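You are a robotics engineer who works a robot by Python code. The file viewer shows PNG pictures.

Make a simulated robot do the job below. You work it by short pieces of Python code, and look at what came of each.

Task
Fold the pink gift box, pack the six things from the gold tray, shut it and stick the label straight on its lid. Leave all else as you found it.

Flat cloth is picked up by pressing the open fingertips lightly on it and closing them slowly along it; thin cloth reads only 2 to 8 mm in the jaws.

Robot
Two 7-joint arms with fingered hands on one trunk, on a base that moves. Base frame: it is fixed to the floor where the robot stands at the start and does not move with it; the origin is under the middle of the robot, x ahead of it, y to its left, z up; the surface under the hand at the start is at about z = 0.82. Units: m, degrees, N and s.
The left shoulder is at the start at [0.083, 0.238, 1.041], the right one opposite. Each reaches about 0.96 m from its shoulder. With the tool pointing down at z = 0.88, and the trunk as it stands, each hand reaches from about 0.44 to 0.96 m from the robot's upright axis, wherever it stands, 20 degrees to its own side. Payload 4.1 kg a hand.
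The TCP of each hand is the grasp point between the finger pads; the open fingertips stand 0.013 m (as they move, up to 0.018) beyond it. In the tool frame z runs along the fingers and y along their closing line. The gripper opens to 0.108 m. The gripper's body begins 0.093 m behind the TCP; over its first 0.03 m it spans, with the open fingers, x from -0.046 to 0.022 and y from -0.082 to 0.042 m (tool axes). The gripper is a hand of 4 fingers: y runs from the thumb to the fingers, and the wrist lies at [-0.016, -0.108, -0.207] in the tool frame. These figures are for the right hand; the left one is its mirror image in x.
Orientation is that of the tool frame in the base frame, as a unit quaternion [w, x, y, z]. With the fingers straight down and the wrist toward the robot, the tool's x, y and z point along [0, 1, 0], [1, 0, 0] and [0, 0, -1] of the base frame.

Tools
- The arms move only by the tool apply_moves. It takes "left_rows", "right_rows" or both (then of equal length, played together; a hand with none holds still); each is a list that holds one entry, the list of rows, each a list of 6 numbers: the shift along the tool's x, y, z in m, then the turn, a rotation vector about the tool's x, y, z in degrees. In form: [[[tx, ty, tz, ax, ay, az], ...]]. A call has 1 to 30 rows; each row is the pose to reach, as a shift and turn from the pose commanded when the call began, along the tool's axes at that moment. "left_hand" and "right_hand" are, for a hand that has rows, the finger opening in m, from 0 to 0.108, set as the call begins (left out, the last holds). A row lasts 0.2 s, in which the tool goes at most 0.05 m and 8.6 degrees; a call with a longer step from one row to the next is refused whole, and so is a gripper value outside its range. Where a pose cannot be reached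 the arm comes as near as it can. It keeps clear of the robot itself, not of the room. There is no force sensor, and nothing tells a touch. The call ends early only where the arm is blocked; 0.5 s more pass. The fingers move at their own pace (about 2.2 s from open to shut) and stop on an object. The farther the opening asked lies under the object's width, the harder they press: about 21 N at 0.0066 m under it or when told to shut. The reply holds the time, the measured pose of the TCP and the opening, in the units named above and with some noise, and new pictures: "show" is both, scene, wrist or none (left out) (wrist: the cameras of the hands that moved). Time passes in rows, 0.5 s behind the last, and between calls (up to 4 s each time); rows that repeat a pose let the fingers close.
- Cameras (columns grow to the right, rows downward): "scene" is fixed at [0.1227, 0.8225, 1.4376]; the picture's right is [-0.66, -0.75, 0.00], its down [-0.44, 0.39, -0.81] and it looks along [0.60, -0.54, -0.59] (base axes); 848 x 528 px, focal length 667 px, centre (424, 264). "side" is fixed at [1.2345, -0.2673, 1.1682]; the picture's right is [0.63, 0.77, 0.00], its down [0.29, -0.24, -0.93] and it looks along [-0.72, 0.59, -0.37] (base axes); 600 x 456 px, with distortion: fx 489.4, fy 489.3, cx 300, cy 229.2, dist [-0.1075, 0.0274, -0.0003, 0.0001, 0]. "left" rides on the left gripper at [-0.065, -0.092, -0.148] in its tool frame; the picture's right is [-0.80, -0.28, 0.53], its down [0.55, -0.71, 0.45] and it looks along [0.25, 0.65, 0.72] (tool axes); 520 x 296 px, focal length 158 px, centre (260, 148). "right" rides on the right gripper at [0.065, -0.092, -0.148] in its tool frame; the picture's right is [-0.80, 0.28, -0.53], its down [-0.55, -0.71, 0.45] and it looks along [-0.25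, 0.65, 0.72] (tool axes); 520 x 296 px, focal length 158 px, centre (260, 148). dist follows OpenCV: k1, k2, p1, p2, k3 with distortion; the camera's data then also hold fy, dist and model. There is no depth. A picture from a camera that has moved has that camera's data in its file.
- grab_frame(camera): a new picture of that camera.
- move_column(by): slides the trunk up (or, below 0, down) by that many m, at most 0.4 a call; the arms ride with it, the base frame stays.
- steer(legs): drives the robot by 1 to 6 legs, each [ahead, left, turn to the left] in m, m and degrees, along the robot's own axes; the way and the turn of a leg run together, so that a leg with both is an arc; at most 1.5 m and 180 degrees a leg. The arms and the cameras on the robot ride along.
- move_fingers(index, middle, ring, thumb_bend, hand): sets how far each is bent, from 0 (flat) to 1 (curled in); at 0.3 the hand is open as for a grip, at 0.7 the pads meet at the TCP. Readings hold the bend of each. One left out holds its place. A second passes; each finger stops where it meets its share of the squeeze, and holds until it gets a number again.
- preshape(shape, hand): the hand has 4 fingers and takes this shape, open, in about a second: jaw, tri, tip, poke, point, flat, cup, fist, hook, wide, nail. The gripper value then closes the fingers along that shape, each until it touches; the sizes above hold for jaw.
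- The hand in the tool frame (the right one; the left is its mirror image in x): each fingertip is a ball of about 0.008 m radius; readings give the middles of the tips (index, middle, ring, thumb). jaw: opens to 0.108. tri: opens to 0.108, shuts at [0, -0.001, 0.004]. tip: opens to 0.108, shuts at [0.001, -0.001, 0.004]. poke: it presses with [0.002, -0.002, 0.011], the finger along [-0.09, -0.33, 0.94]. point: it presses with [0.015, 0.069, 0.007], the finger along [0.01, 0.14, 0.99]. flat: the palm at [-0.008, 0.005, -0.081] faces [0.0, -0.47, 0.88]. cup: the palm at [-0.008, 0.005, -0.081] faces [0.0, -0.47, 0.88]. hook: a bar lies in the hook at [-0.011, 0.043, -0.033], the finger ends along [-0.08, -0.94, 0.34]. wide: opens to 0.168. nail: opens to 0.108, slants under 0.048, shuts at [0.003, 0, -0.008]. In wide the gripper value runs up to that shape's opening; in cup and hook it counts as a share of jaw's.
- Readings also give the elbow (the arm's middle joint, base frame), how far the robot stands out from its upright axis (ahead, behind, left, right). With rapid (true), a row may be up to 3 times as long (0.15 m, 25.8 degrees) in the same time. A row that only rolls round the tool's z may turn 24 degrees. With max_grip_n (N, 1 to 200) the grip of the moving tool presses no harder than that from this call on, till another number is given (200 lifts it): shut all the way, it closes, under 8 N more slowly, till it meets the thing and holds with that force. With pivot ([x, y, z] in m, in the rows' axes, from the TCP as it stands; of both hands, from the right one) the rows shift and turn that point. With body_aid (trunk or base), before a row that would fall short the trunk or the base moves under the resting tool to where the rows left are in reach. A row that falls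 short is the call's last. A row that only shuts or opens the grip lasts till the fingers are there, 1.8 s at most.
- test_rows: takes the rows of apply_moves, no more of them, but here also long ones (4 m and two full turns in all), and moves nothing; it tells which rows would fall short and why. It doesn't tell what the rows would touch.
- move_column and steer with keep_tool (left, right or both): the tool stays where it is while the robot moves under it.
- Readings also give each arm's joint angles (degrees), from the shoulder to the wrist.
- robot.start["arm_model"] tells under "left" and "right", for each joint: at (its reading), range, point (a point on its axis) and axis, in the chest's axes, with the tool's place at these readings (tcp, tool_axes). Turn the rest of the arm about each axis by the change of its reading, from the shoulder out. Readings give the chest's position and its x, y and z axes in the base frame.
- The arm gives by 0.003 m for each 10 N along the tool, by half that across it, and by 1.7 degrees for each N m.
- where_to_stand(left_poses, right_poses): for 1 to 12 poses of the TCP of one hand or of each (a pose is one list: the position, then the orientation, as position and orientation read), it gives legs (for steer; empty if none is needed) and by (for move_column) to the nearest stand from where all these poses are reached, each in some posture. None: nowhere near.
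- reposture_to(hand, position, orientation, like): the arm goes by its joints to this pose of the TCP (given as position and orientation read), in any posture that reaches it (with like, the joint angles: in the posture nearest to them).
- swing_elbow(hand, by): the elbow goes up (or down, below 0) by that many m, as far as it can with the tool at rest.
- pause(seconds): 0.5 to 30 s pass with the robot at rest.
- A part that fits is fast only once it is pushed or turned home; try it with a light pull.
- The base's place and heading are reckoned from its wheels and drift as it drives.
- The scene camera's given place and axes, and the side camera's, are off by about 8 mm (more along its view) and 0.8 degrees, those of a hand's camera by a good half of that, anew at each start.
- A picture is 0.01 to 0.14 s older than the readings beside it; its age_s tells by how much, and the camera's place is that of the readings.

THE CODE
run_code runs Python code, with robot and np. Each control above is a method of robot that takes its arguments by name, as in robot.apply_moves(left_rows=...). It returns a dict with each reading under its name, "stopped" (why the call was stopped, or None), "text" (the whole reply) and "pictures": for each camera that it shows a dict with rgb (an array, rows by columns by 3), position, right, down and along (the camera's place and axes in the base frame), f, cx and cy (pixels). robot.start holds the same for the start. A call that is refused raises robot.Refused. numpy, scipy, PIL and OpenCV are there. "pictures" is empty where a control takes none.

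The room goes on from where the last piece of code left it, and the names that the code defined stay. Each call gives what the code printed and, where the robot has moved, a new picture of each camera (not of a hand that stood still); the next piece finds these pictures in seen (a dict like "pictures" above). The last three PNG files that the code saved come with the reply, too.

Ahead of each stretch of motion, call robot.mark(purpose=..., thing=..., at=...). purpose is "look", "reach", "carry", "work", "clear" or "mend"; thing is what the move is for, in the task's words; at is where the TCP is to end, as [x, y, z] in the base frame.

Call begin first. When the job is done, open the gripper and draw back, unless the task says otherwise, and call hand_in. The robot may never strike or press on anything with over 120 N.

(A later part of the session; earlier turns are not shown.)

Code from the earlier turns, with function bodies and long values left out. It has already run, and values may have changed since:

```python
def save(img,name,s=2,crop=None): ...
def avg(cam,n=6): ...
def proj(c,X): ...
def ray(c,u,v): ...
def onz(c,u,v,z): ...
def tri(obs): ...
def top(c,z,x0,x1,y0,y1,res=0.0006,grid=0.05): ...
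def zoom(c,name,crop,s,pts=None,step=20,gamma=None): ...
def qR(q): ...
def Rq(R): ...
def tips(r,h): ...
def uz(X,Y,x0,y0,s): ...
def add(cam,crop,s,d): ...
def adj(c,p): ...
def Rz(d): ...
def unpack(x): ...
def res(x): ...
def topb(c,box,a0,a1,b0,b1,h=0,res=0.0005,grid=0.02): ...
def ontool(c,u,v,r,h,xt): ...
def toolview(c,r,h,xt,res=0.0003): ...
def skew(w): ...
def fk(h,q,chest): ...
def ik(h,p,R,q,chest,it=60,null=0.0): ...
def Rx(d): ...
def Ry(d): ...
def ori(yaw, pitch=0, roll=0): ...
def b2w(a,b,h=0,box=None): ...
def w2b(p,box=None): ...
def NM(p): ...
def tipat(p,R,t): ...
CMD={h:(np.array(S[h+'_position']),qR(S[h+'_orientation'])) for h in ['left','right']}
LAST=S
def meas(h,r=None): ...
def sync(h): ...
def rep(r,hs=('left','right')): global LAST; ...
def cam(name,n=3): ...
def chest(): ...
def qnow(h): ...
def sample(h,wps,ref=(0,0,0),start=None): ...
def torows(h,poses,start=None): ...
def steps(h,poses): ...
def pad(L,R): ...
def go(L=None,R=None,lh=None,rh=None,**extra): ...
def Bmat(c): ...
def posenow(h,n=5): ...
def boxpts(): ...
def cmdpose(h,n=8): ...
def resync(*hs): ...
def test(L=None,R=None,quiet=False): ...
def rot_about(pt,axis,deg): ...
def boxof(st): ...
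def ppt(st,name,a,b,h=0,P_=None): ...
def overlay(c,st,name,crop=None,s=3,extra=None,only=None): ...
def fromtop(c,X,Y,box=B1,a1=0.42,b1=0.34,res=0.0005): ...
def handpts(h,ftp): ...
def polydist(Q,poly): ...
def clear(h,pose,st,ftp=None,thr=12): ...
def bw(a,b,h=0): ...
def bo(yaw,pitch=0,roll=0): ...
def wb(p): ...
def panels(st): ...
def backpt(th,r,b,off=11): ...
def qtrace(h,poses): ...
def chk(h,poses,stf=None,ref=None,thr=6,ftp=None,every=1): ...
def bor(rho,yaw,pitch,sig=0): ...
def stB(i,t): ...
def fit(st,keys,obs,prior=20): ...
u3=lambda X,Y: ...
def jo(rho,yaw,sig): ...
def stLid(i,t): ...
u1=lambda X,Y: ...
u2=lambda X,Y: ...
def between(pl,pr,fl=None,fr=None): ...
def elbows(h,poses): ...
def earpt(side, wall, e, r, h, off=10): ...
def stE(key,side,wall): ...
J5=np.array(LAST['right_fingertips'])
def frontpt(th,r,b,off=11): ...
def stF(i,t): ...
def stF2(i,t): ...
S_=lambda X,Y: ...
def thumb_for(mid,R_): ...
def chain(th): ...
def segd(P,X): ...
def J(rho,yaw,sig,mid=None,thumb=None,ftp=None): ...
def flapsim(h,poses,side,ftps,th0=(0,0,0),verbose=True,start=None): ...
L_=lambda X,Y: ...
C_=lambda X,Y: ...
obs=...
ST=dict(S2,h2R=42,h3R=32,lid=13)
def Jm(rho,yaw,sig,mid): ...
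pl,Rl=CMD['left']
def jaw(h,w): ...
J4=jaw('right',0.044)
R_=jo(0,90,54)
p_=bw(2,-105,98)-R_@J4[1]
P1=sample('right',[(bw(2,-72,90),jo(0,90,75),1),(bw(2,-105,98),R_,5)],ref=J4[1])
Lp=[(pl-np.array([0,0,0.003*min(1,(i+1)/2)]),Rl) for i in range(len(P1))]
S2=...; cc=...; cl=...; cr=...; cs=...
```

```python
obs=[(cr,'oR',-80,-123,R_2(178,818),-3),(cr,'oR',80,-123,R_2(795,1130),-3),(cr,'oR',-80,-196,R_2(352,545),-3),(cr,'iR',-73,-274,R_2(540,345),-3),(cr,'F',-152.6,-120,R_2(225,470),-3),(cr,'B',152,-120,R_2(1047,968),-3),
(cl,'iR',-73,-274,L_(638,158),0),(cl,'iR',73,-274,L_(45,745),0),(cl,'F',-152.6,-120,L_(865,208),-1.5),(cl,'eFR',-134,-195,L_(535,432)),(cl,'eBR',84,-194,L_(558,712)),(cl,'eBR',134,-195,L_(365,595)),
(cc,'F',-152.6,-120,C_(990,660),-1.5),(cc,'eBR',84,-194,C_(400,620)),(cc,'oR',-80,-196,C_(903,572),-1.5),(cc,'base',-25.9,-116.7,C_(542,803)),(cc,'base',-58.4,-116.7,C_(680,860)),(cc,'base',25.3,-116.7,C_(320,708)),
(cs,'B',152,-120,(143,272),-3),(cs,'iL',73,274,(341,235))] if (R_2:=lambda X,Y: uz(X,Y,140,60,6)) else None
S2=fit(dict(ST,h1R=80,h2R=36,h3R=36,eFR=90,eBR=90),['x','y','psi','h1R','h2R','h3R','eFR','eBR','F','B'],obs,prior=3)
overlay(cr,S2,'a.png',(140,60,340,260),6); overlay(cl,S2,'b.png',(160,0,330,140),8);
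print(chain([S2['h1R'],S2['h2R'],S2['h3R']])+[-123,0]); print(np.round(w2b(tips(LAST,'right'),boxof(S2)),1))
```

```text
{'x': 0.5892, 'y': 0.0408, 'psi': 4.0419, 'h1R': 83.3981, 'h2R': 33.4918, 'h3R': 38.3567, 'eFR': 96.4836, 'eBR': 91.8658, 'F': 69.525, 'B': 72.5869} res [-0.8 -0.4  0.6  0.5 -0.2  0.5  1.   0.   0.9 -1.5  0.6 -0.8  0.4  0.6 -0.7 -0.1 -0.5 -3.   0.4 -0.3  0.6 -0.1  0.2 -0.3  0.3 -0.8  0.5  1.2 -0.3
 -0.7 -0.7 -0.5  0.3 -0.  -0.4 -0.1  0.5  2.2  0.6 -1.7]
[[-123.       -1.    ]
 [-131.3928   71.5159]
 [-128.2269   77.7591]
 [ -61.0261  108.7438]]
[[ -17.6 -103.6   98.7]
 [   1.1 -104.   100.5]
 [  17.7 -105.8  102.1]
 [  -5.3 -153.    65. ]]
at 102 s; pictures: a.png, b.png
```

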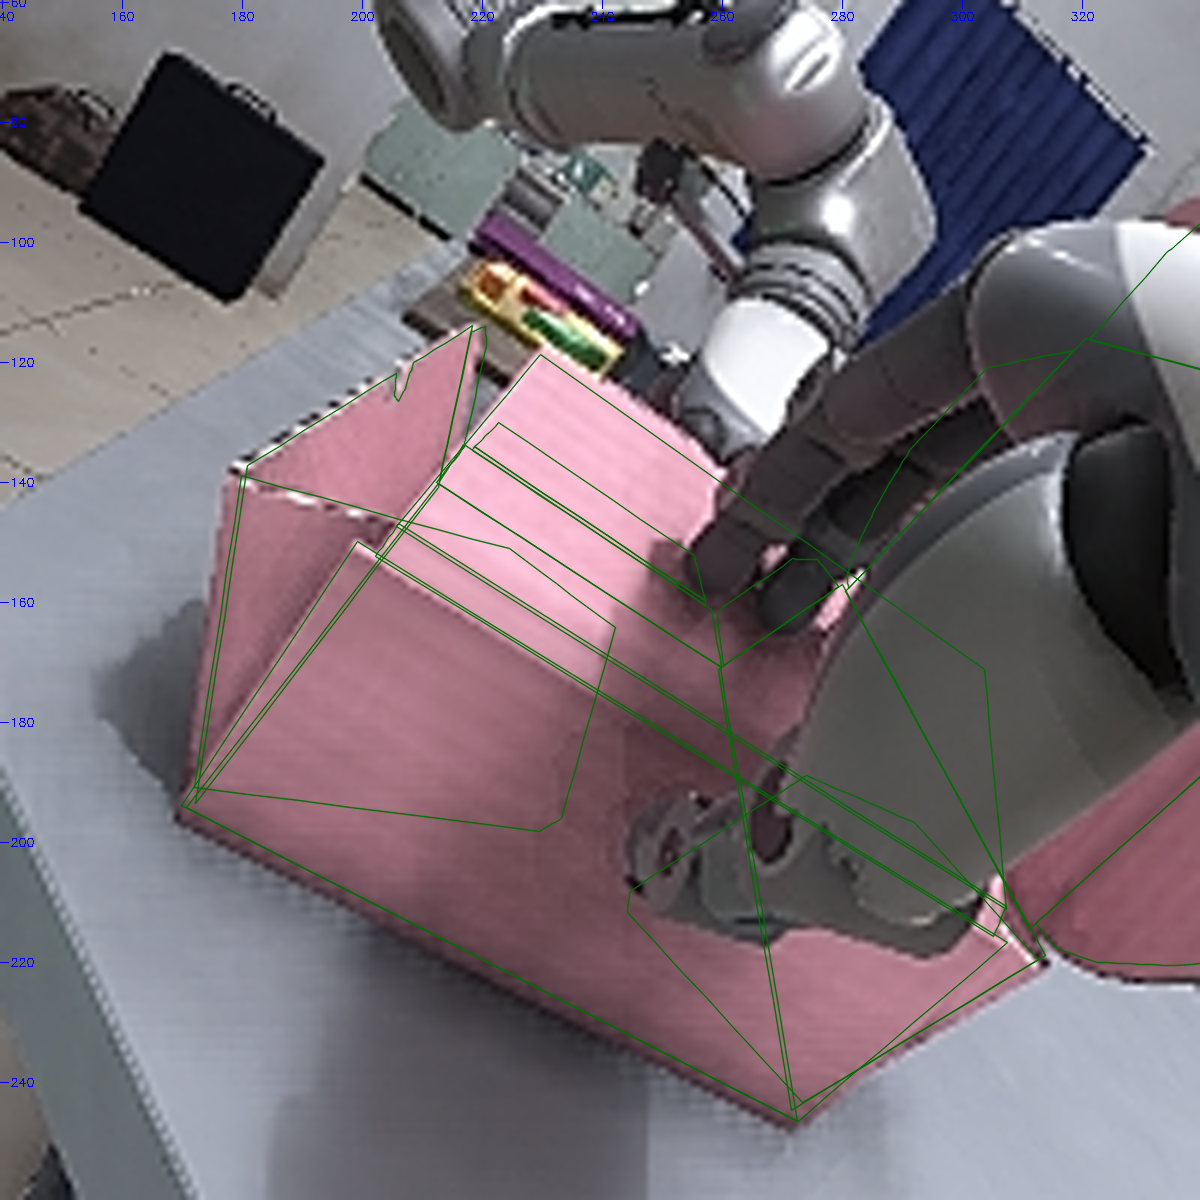

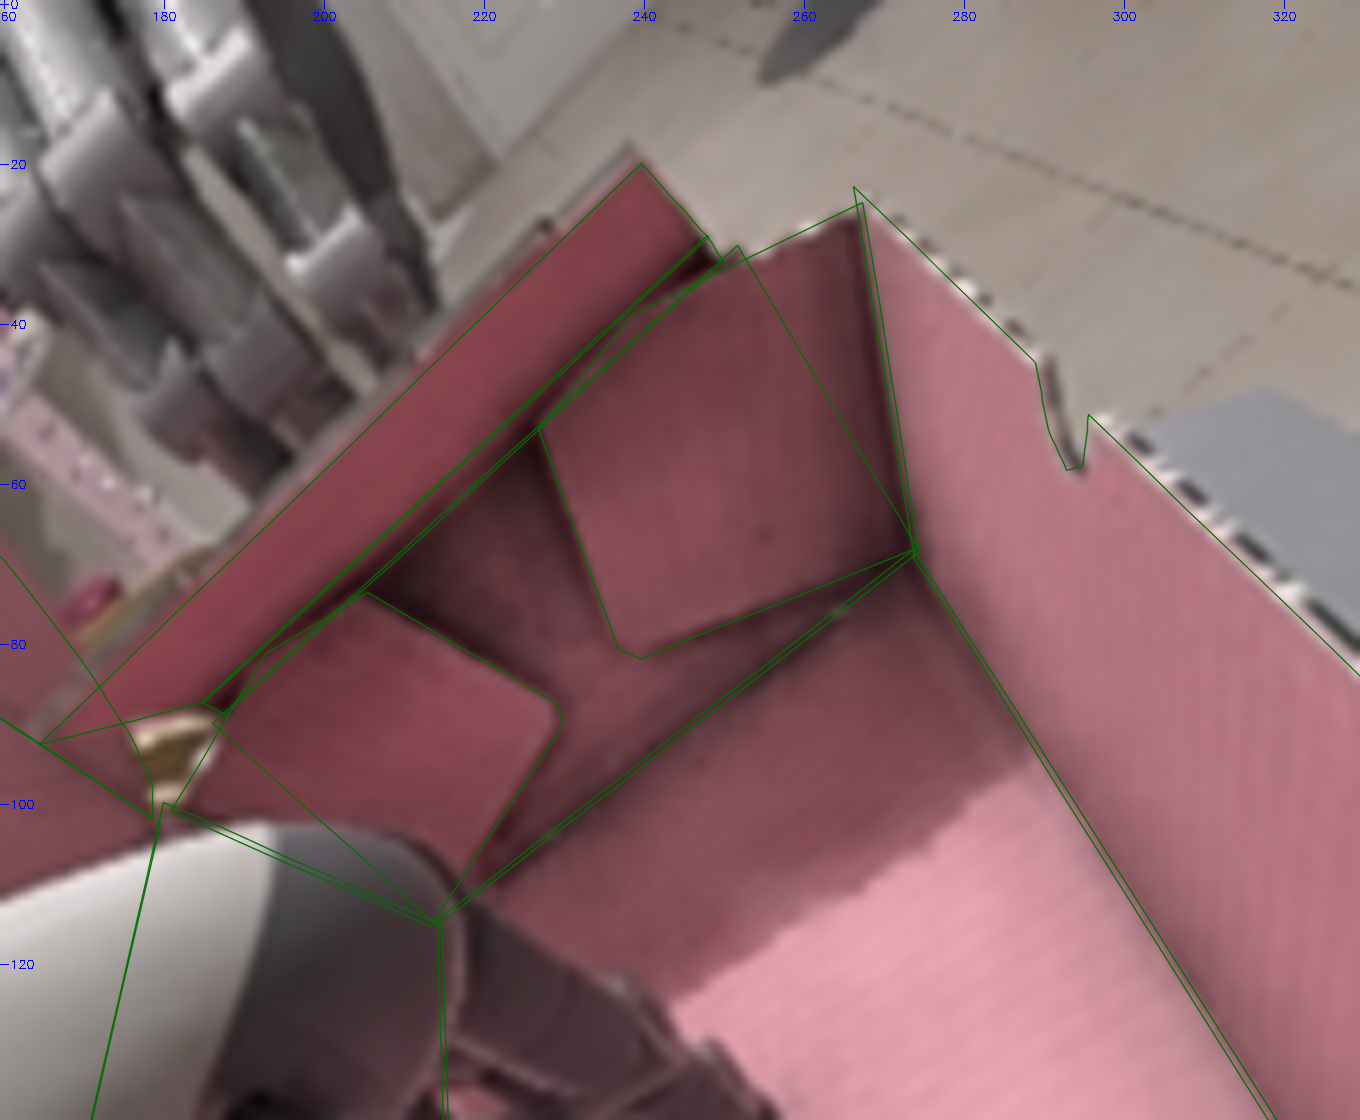

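```python
ST=S2
P1=sample('right',[(bw(2,-108,90),jo(0,90,53),2),(bw(2,-102,78),jo(0,90,55),2),(bw(2,-96,68),jo(0,90,58),2)],ref=J4[1])
for ps in P1: print(np.round(wb(ps[0]+J4@ps[1].T))[[1,3]].tolist())
if test(None,P1):
    robot.mark(purpose='work',thing='right side wall of the pink gift box',at=[float(v) for v in P1[-1][0]])
    r=go(None,P1)
    cs,cc,cr,cl=[cam(n,4) for n in ('side','scene','right','left')]
    S2=dict(ST,h1R=80,h2R=63,h3R=63,eFR=90,eBR=90,F=84,B=84)
    overlay(cc,S2,'a.png',(590,130,740,280),8); overlay(cl,S2,'b.png',(160,0,330,140),8); overlay(cr,S2,'c.png',(140,60,340,260),6)
    print(np.round(wb(tips(LAST,'right')),1))
```

```text
[[2.0, -107.0, 94.0], [-6.0, -156.0, 60.0]]
[[2.0, -108.0, 90.0], [-6.0, -157.0, 55.0]]
[[2.0, -106.0, 84.0], [-6.0, -155.0, 51.0]]
[[2.0, -102.0, 78.0], [-6.0, -152.0, 45.0]]
[[2.0, -99.0, 73.0], [-6.0, -150.0, 41.0]]
[[2.0, -96.0, 68.0], [-6.0, -147.0, 38.0]]
right 6 [0.007 1.5  ]
every row is in reach
t 103.6 stopped None chest [0.0007, -0.0006, 1.1857]
  right p [ 0.5908 -0.0809  0.8934] err mm [ 0.9  2.1 14.2] deg [ 2.1 -0.2  0.3] w 0.0479 jaw [0.52, 0.5, 0.54, 0.53] q [33.4, 33.8, -19.5, 97.4, 105.8, -73.6, -56.9] elb [0.3116, -0.419, 0.9404]
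[[ -16.3  -92.7   84.3]
 [   2.   -89.    85.4]
 [  19.2  -96.4   86.2]
 [  -3.8 -144.8   50.8]]
at 110 s; pictures: scene, right, side, a.png, b.png, c.png
```

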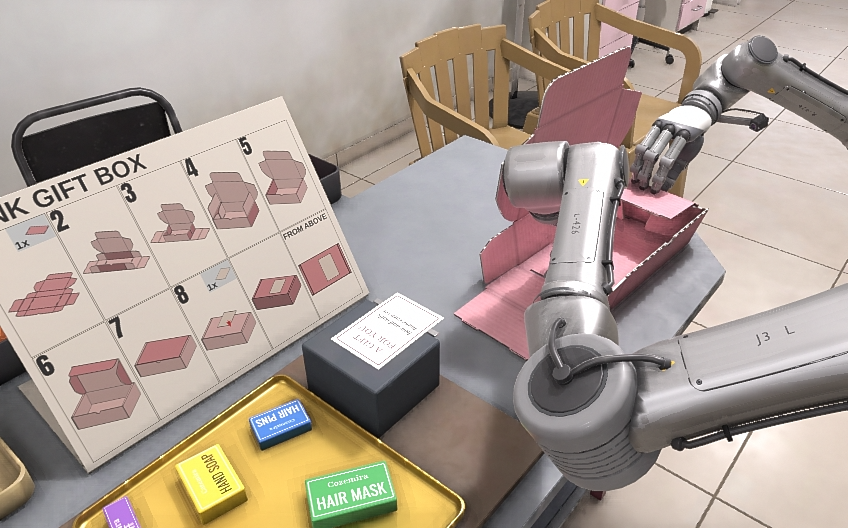

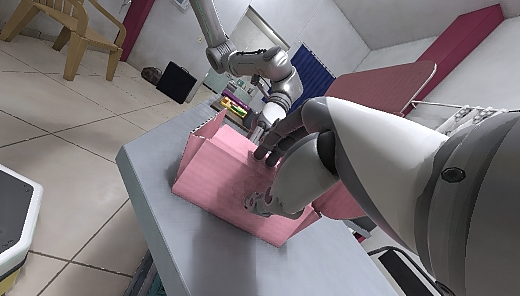

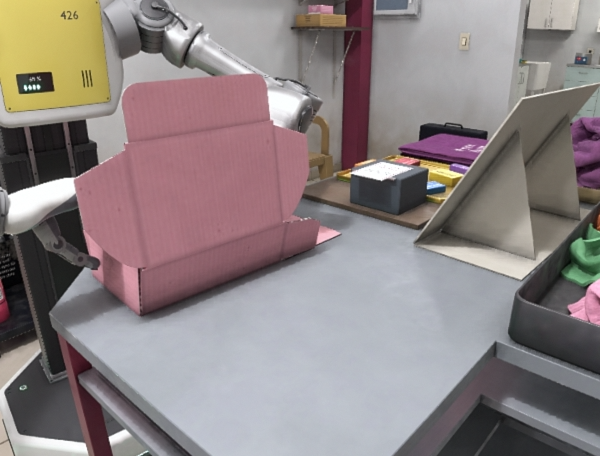

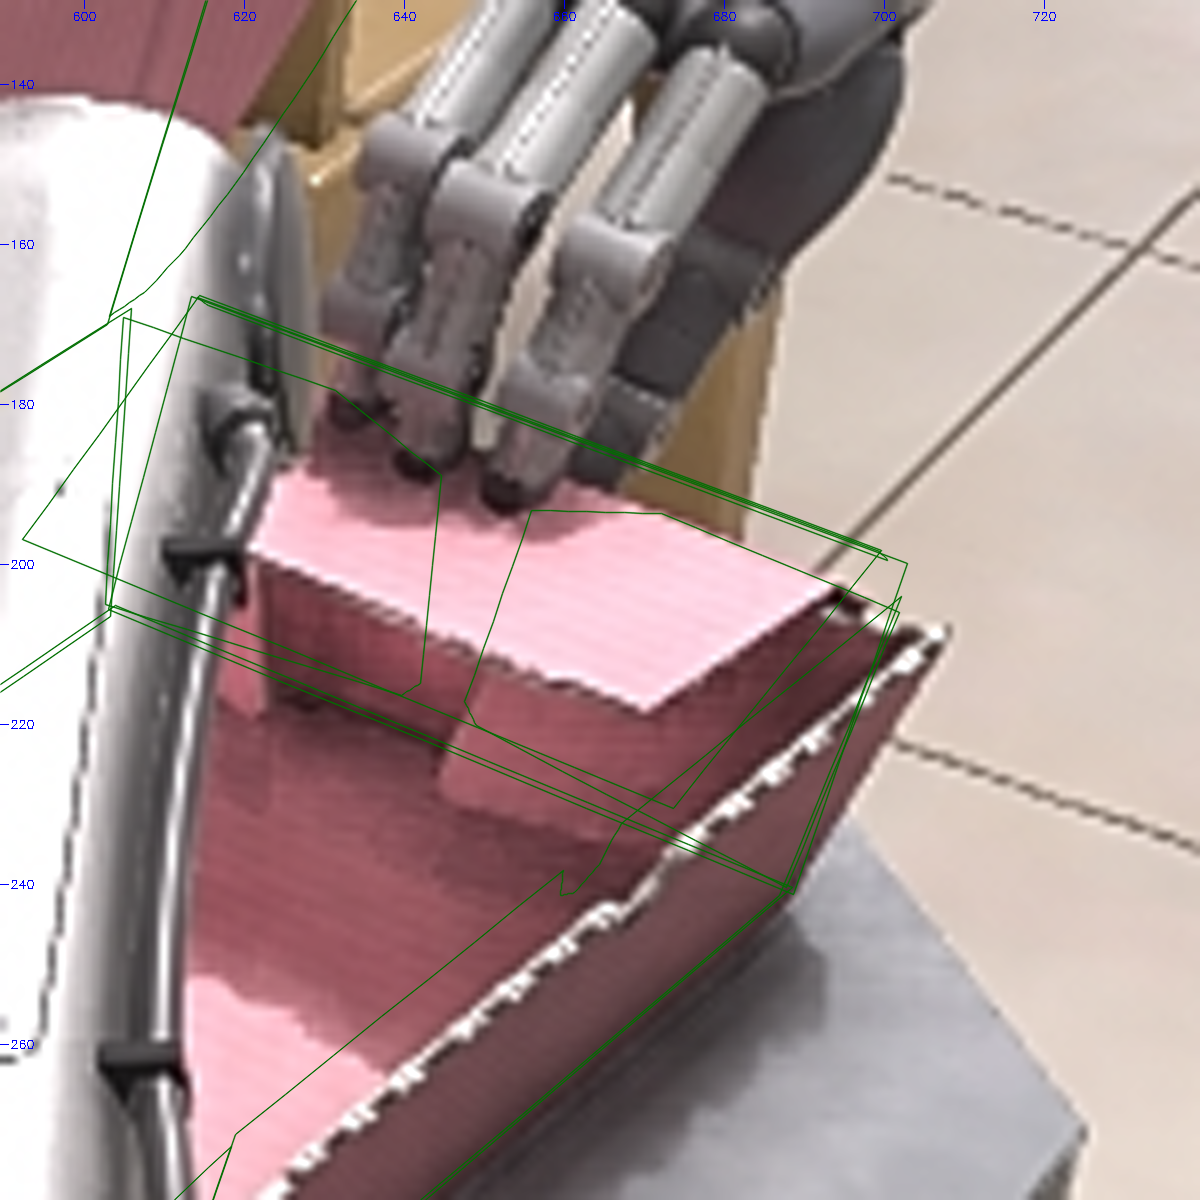

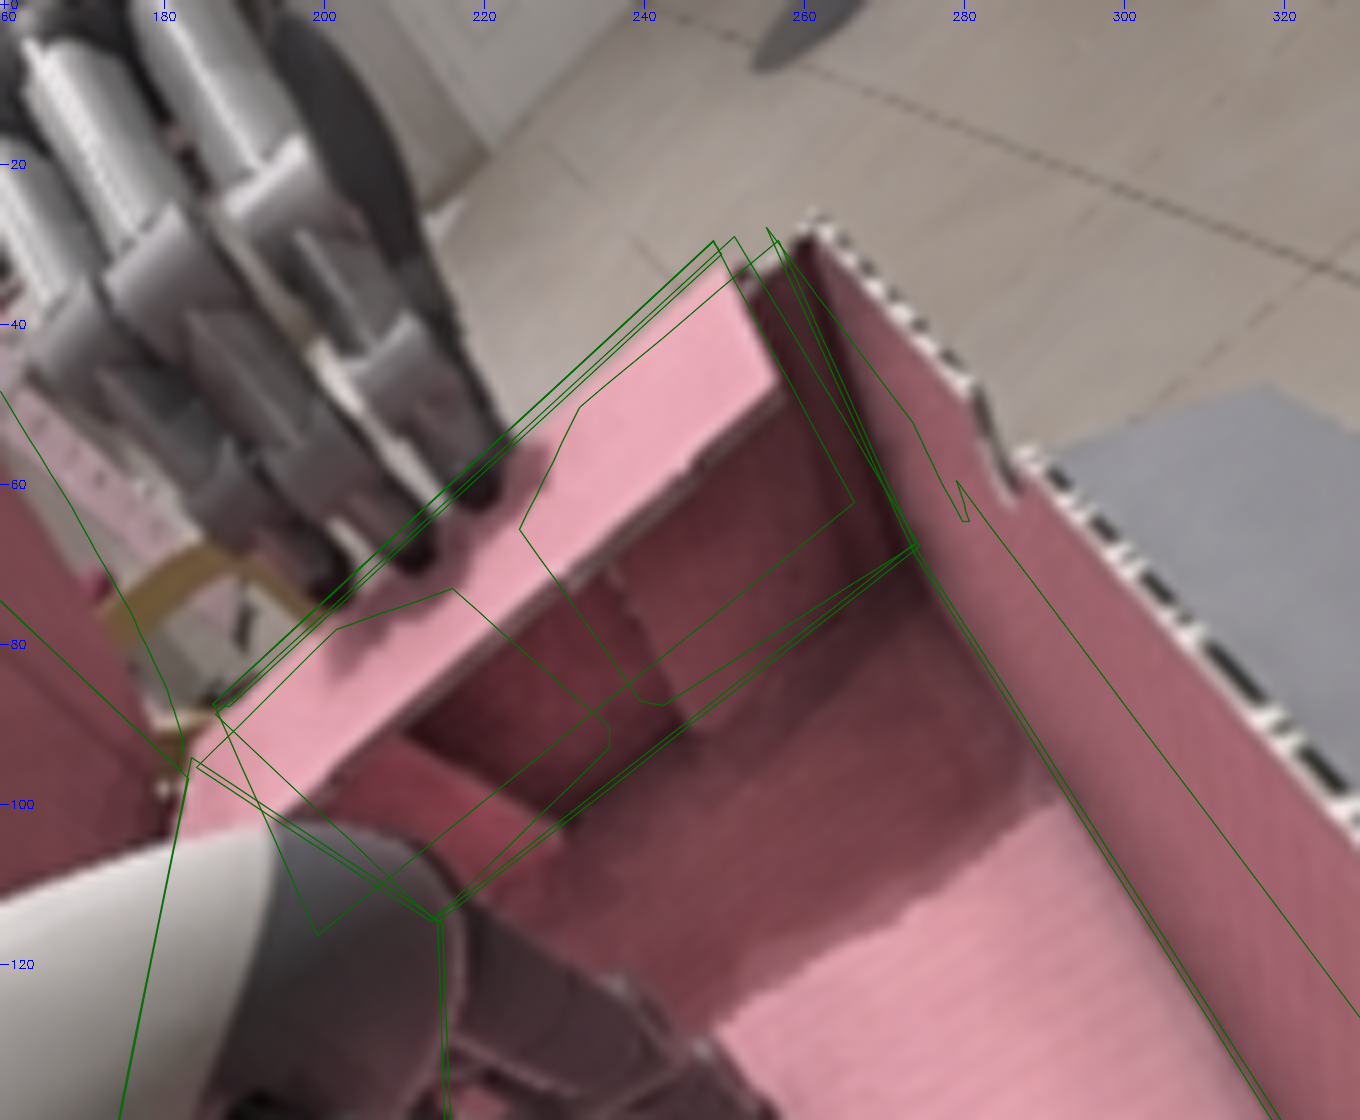

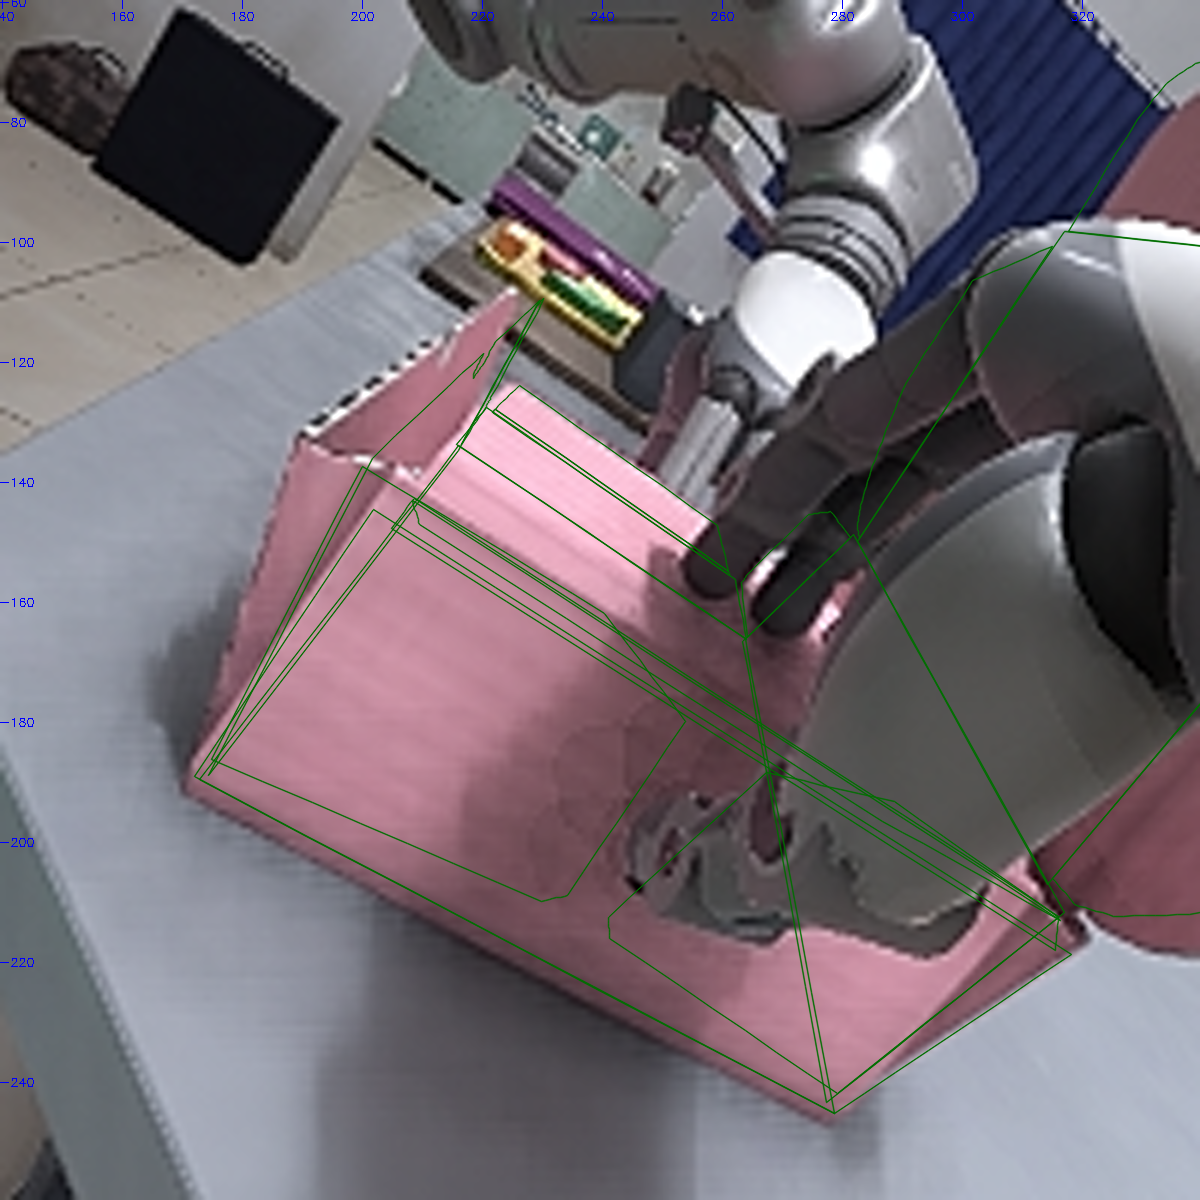

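```python
p,R=CMD['right']
P1=[(p+np.array([0,0,0.004]),R),(p+np.array([0,0,0.008]),R)]
robot.mark(purpose='mend',thing='right side wall of the pink gift box (ease the pressure)',at=[float(v) for v in P1[-1][0]])
r=go(None,P1)
cs,cc,cr,cl=[cam(n,4) for n in ('side','scene','right','left')]
S2=dict(ST,h1R=97,h2R=42,h3R=38,eFR=120,eBR=120,F=78,B=78,lid=17)
overlay(cc,S2,'a.png',(430,20,848,400),3); overlay(cl,S2,'b.png',None,3); overlay(cs,S2,'c.png',(0,60,360,380),4)
print(np.round(wb(tips(LAST,'right')),1))
```

```text
t 111.9 stopped None chest [0.0012, 0.0005, 1.1852]
  right p [ 0.5899 -0.0804  0.8968] err mm [-0.   2.6  9.6] deg [ 1.4 -0.3  0. ] w 0.0419 jaw [0.54, 0.59, 0.54, 0.54] q [33.5, 34.1, -19.6, 98.5, 105.1, -73.2, -55.5] elb [0.3111, -0.4201, 0.9396]
[[ -17.4  -94.5   86. ]
 [   2.5  -99.8   84.1]
 [  18.4  -95.7   89.3]
 [  -4.7 -144.5   54.5]]
at 119 s; pictures: scene, right, side, a.png, b.png, c.png
```

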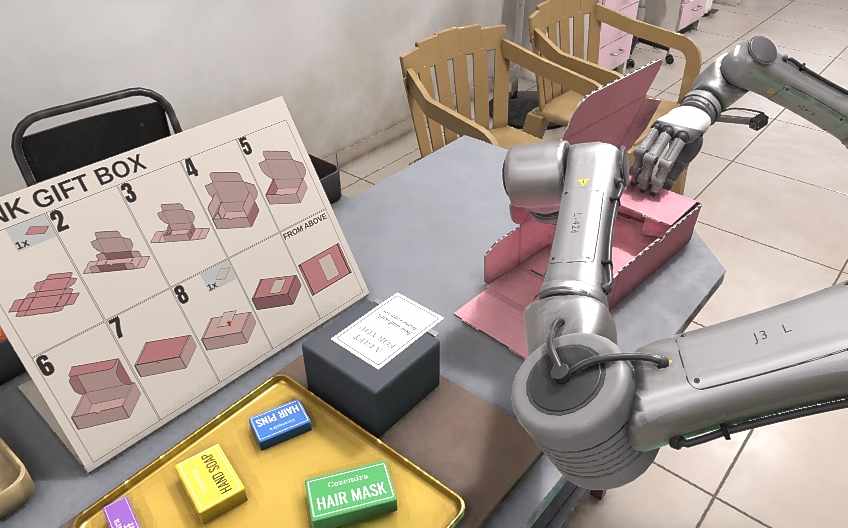

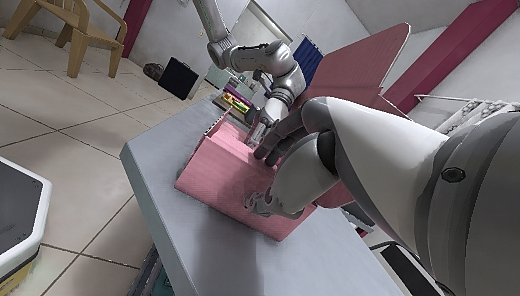

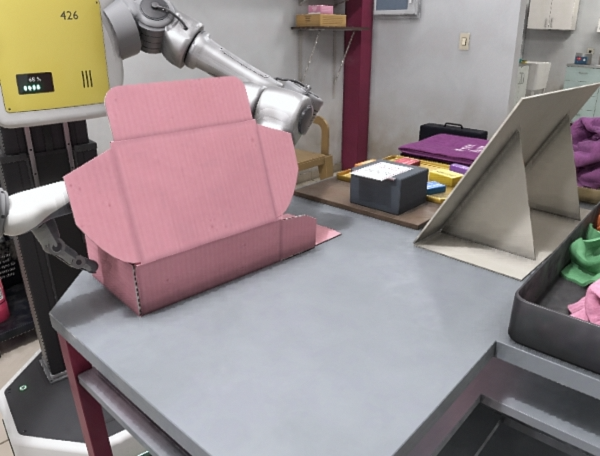

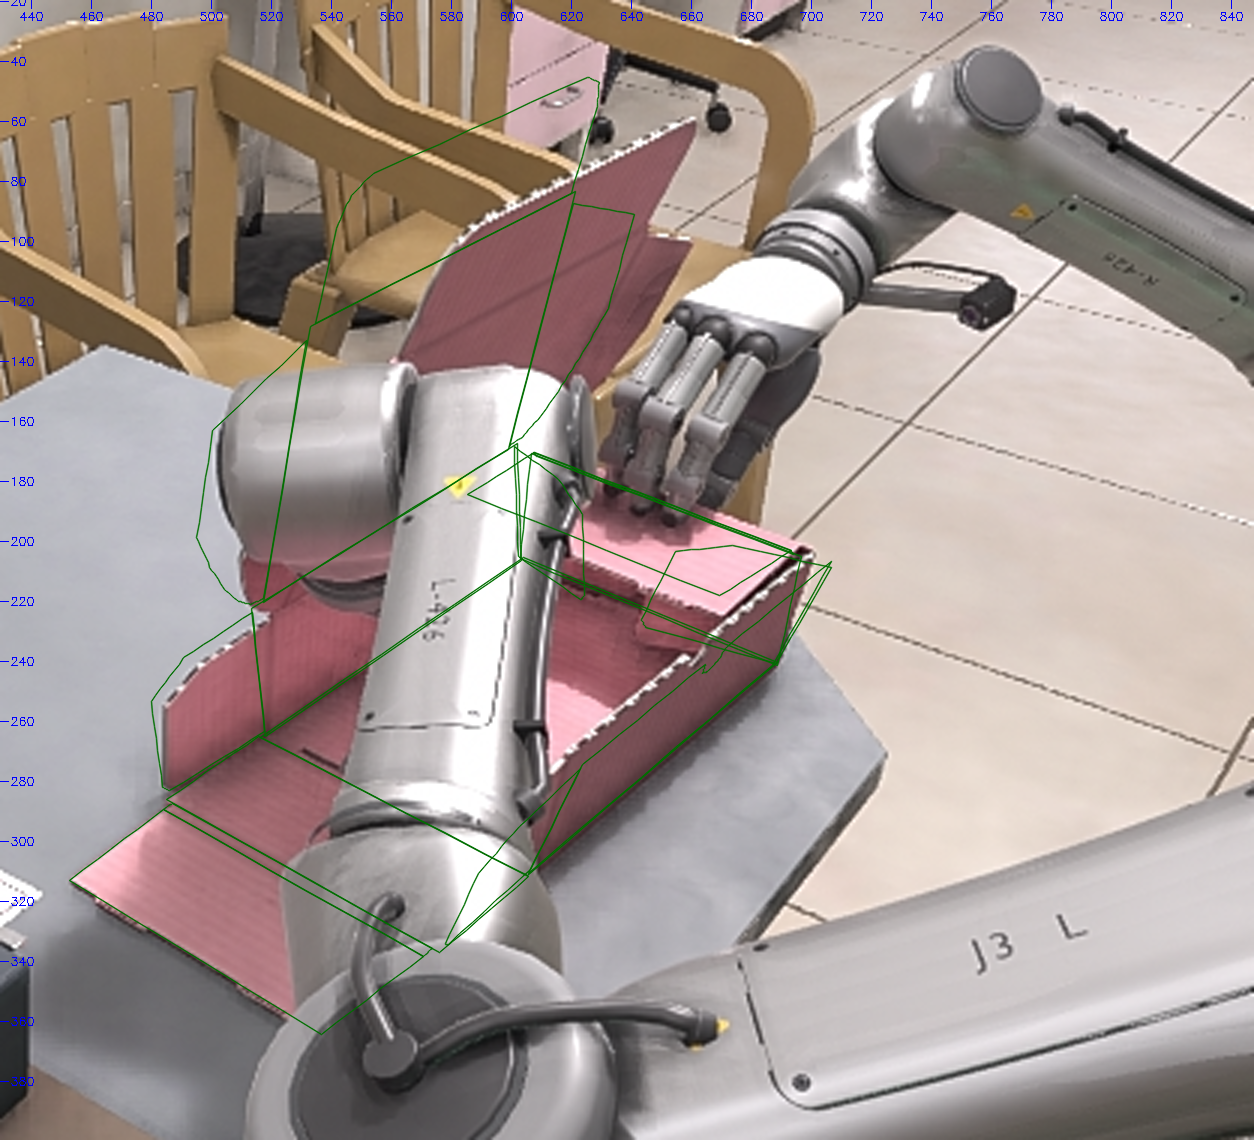

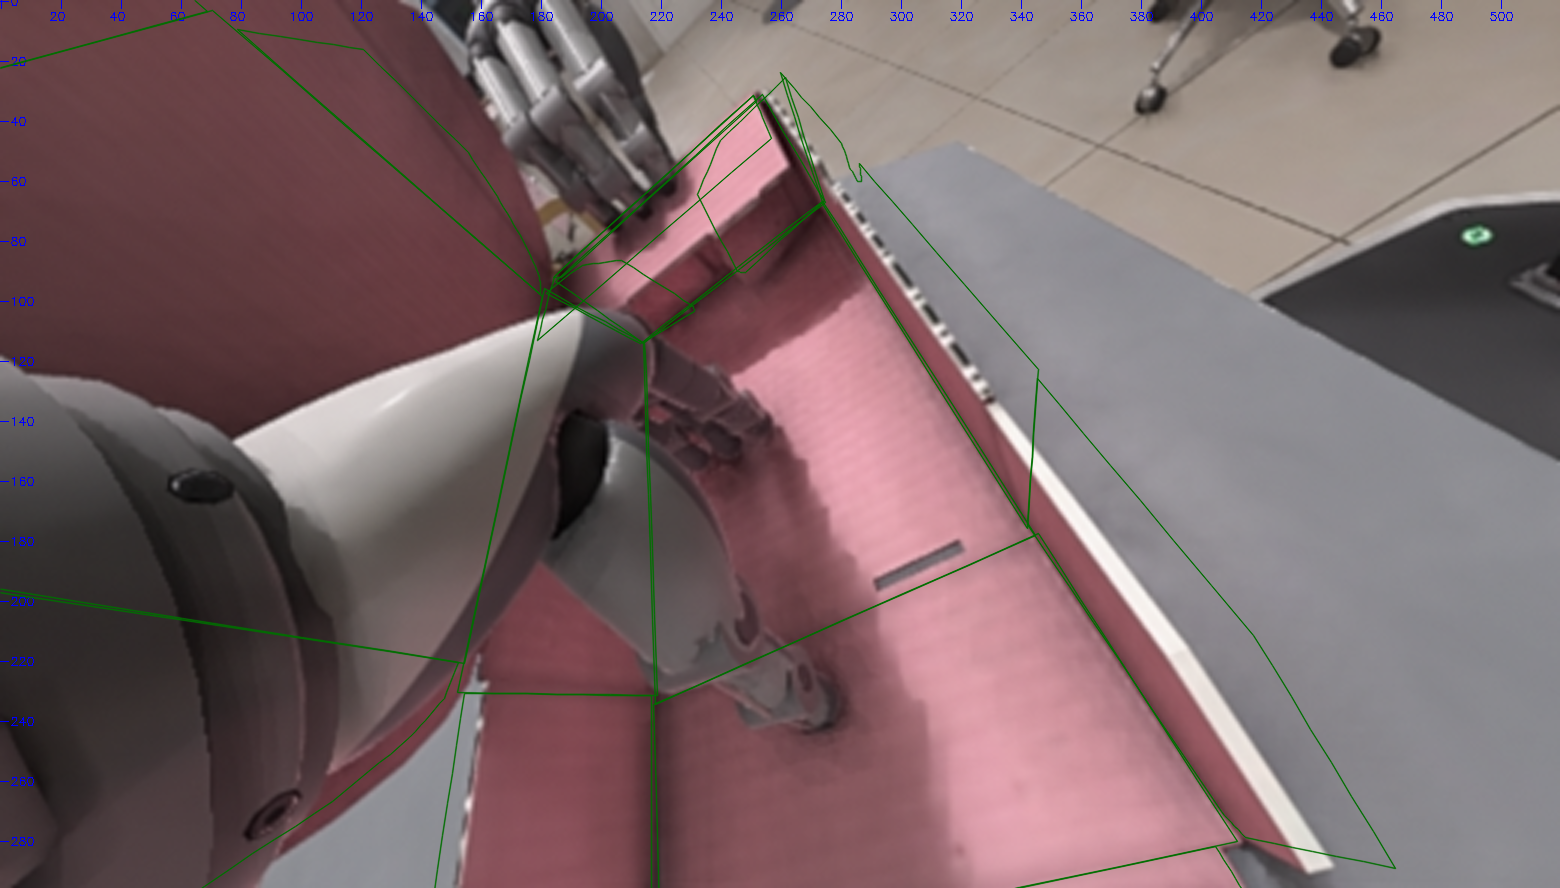

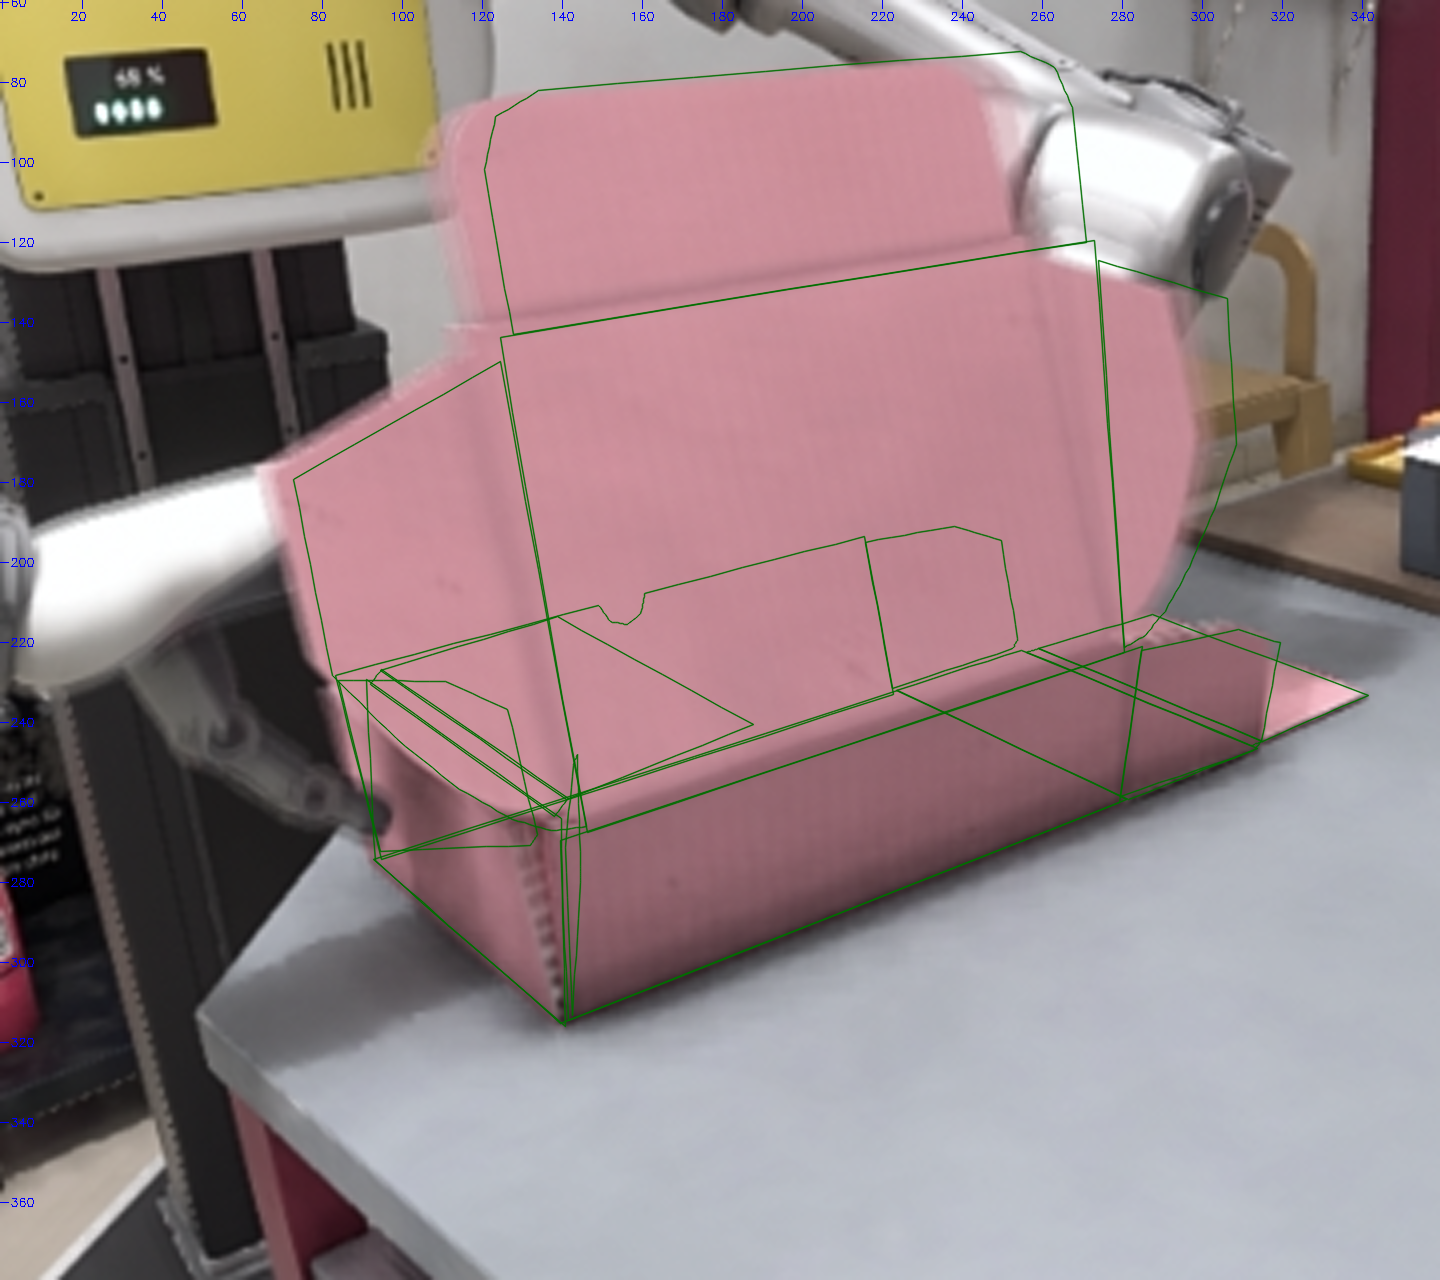

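```python
cs,cc,cr,cl=[cam(n,2) for n in ('side','scene','right','left')]
zoom(cc,'a.png',(590,130,740,280),8); zoom(cl,'b.png',(160,0,330,140),8); zoom(cr,'c.png',(140,60,340,260),6)
```

```text
at 123 s; pictures: a.png, b.png, c.png
```

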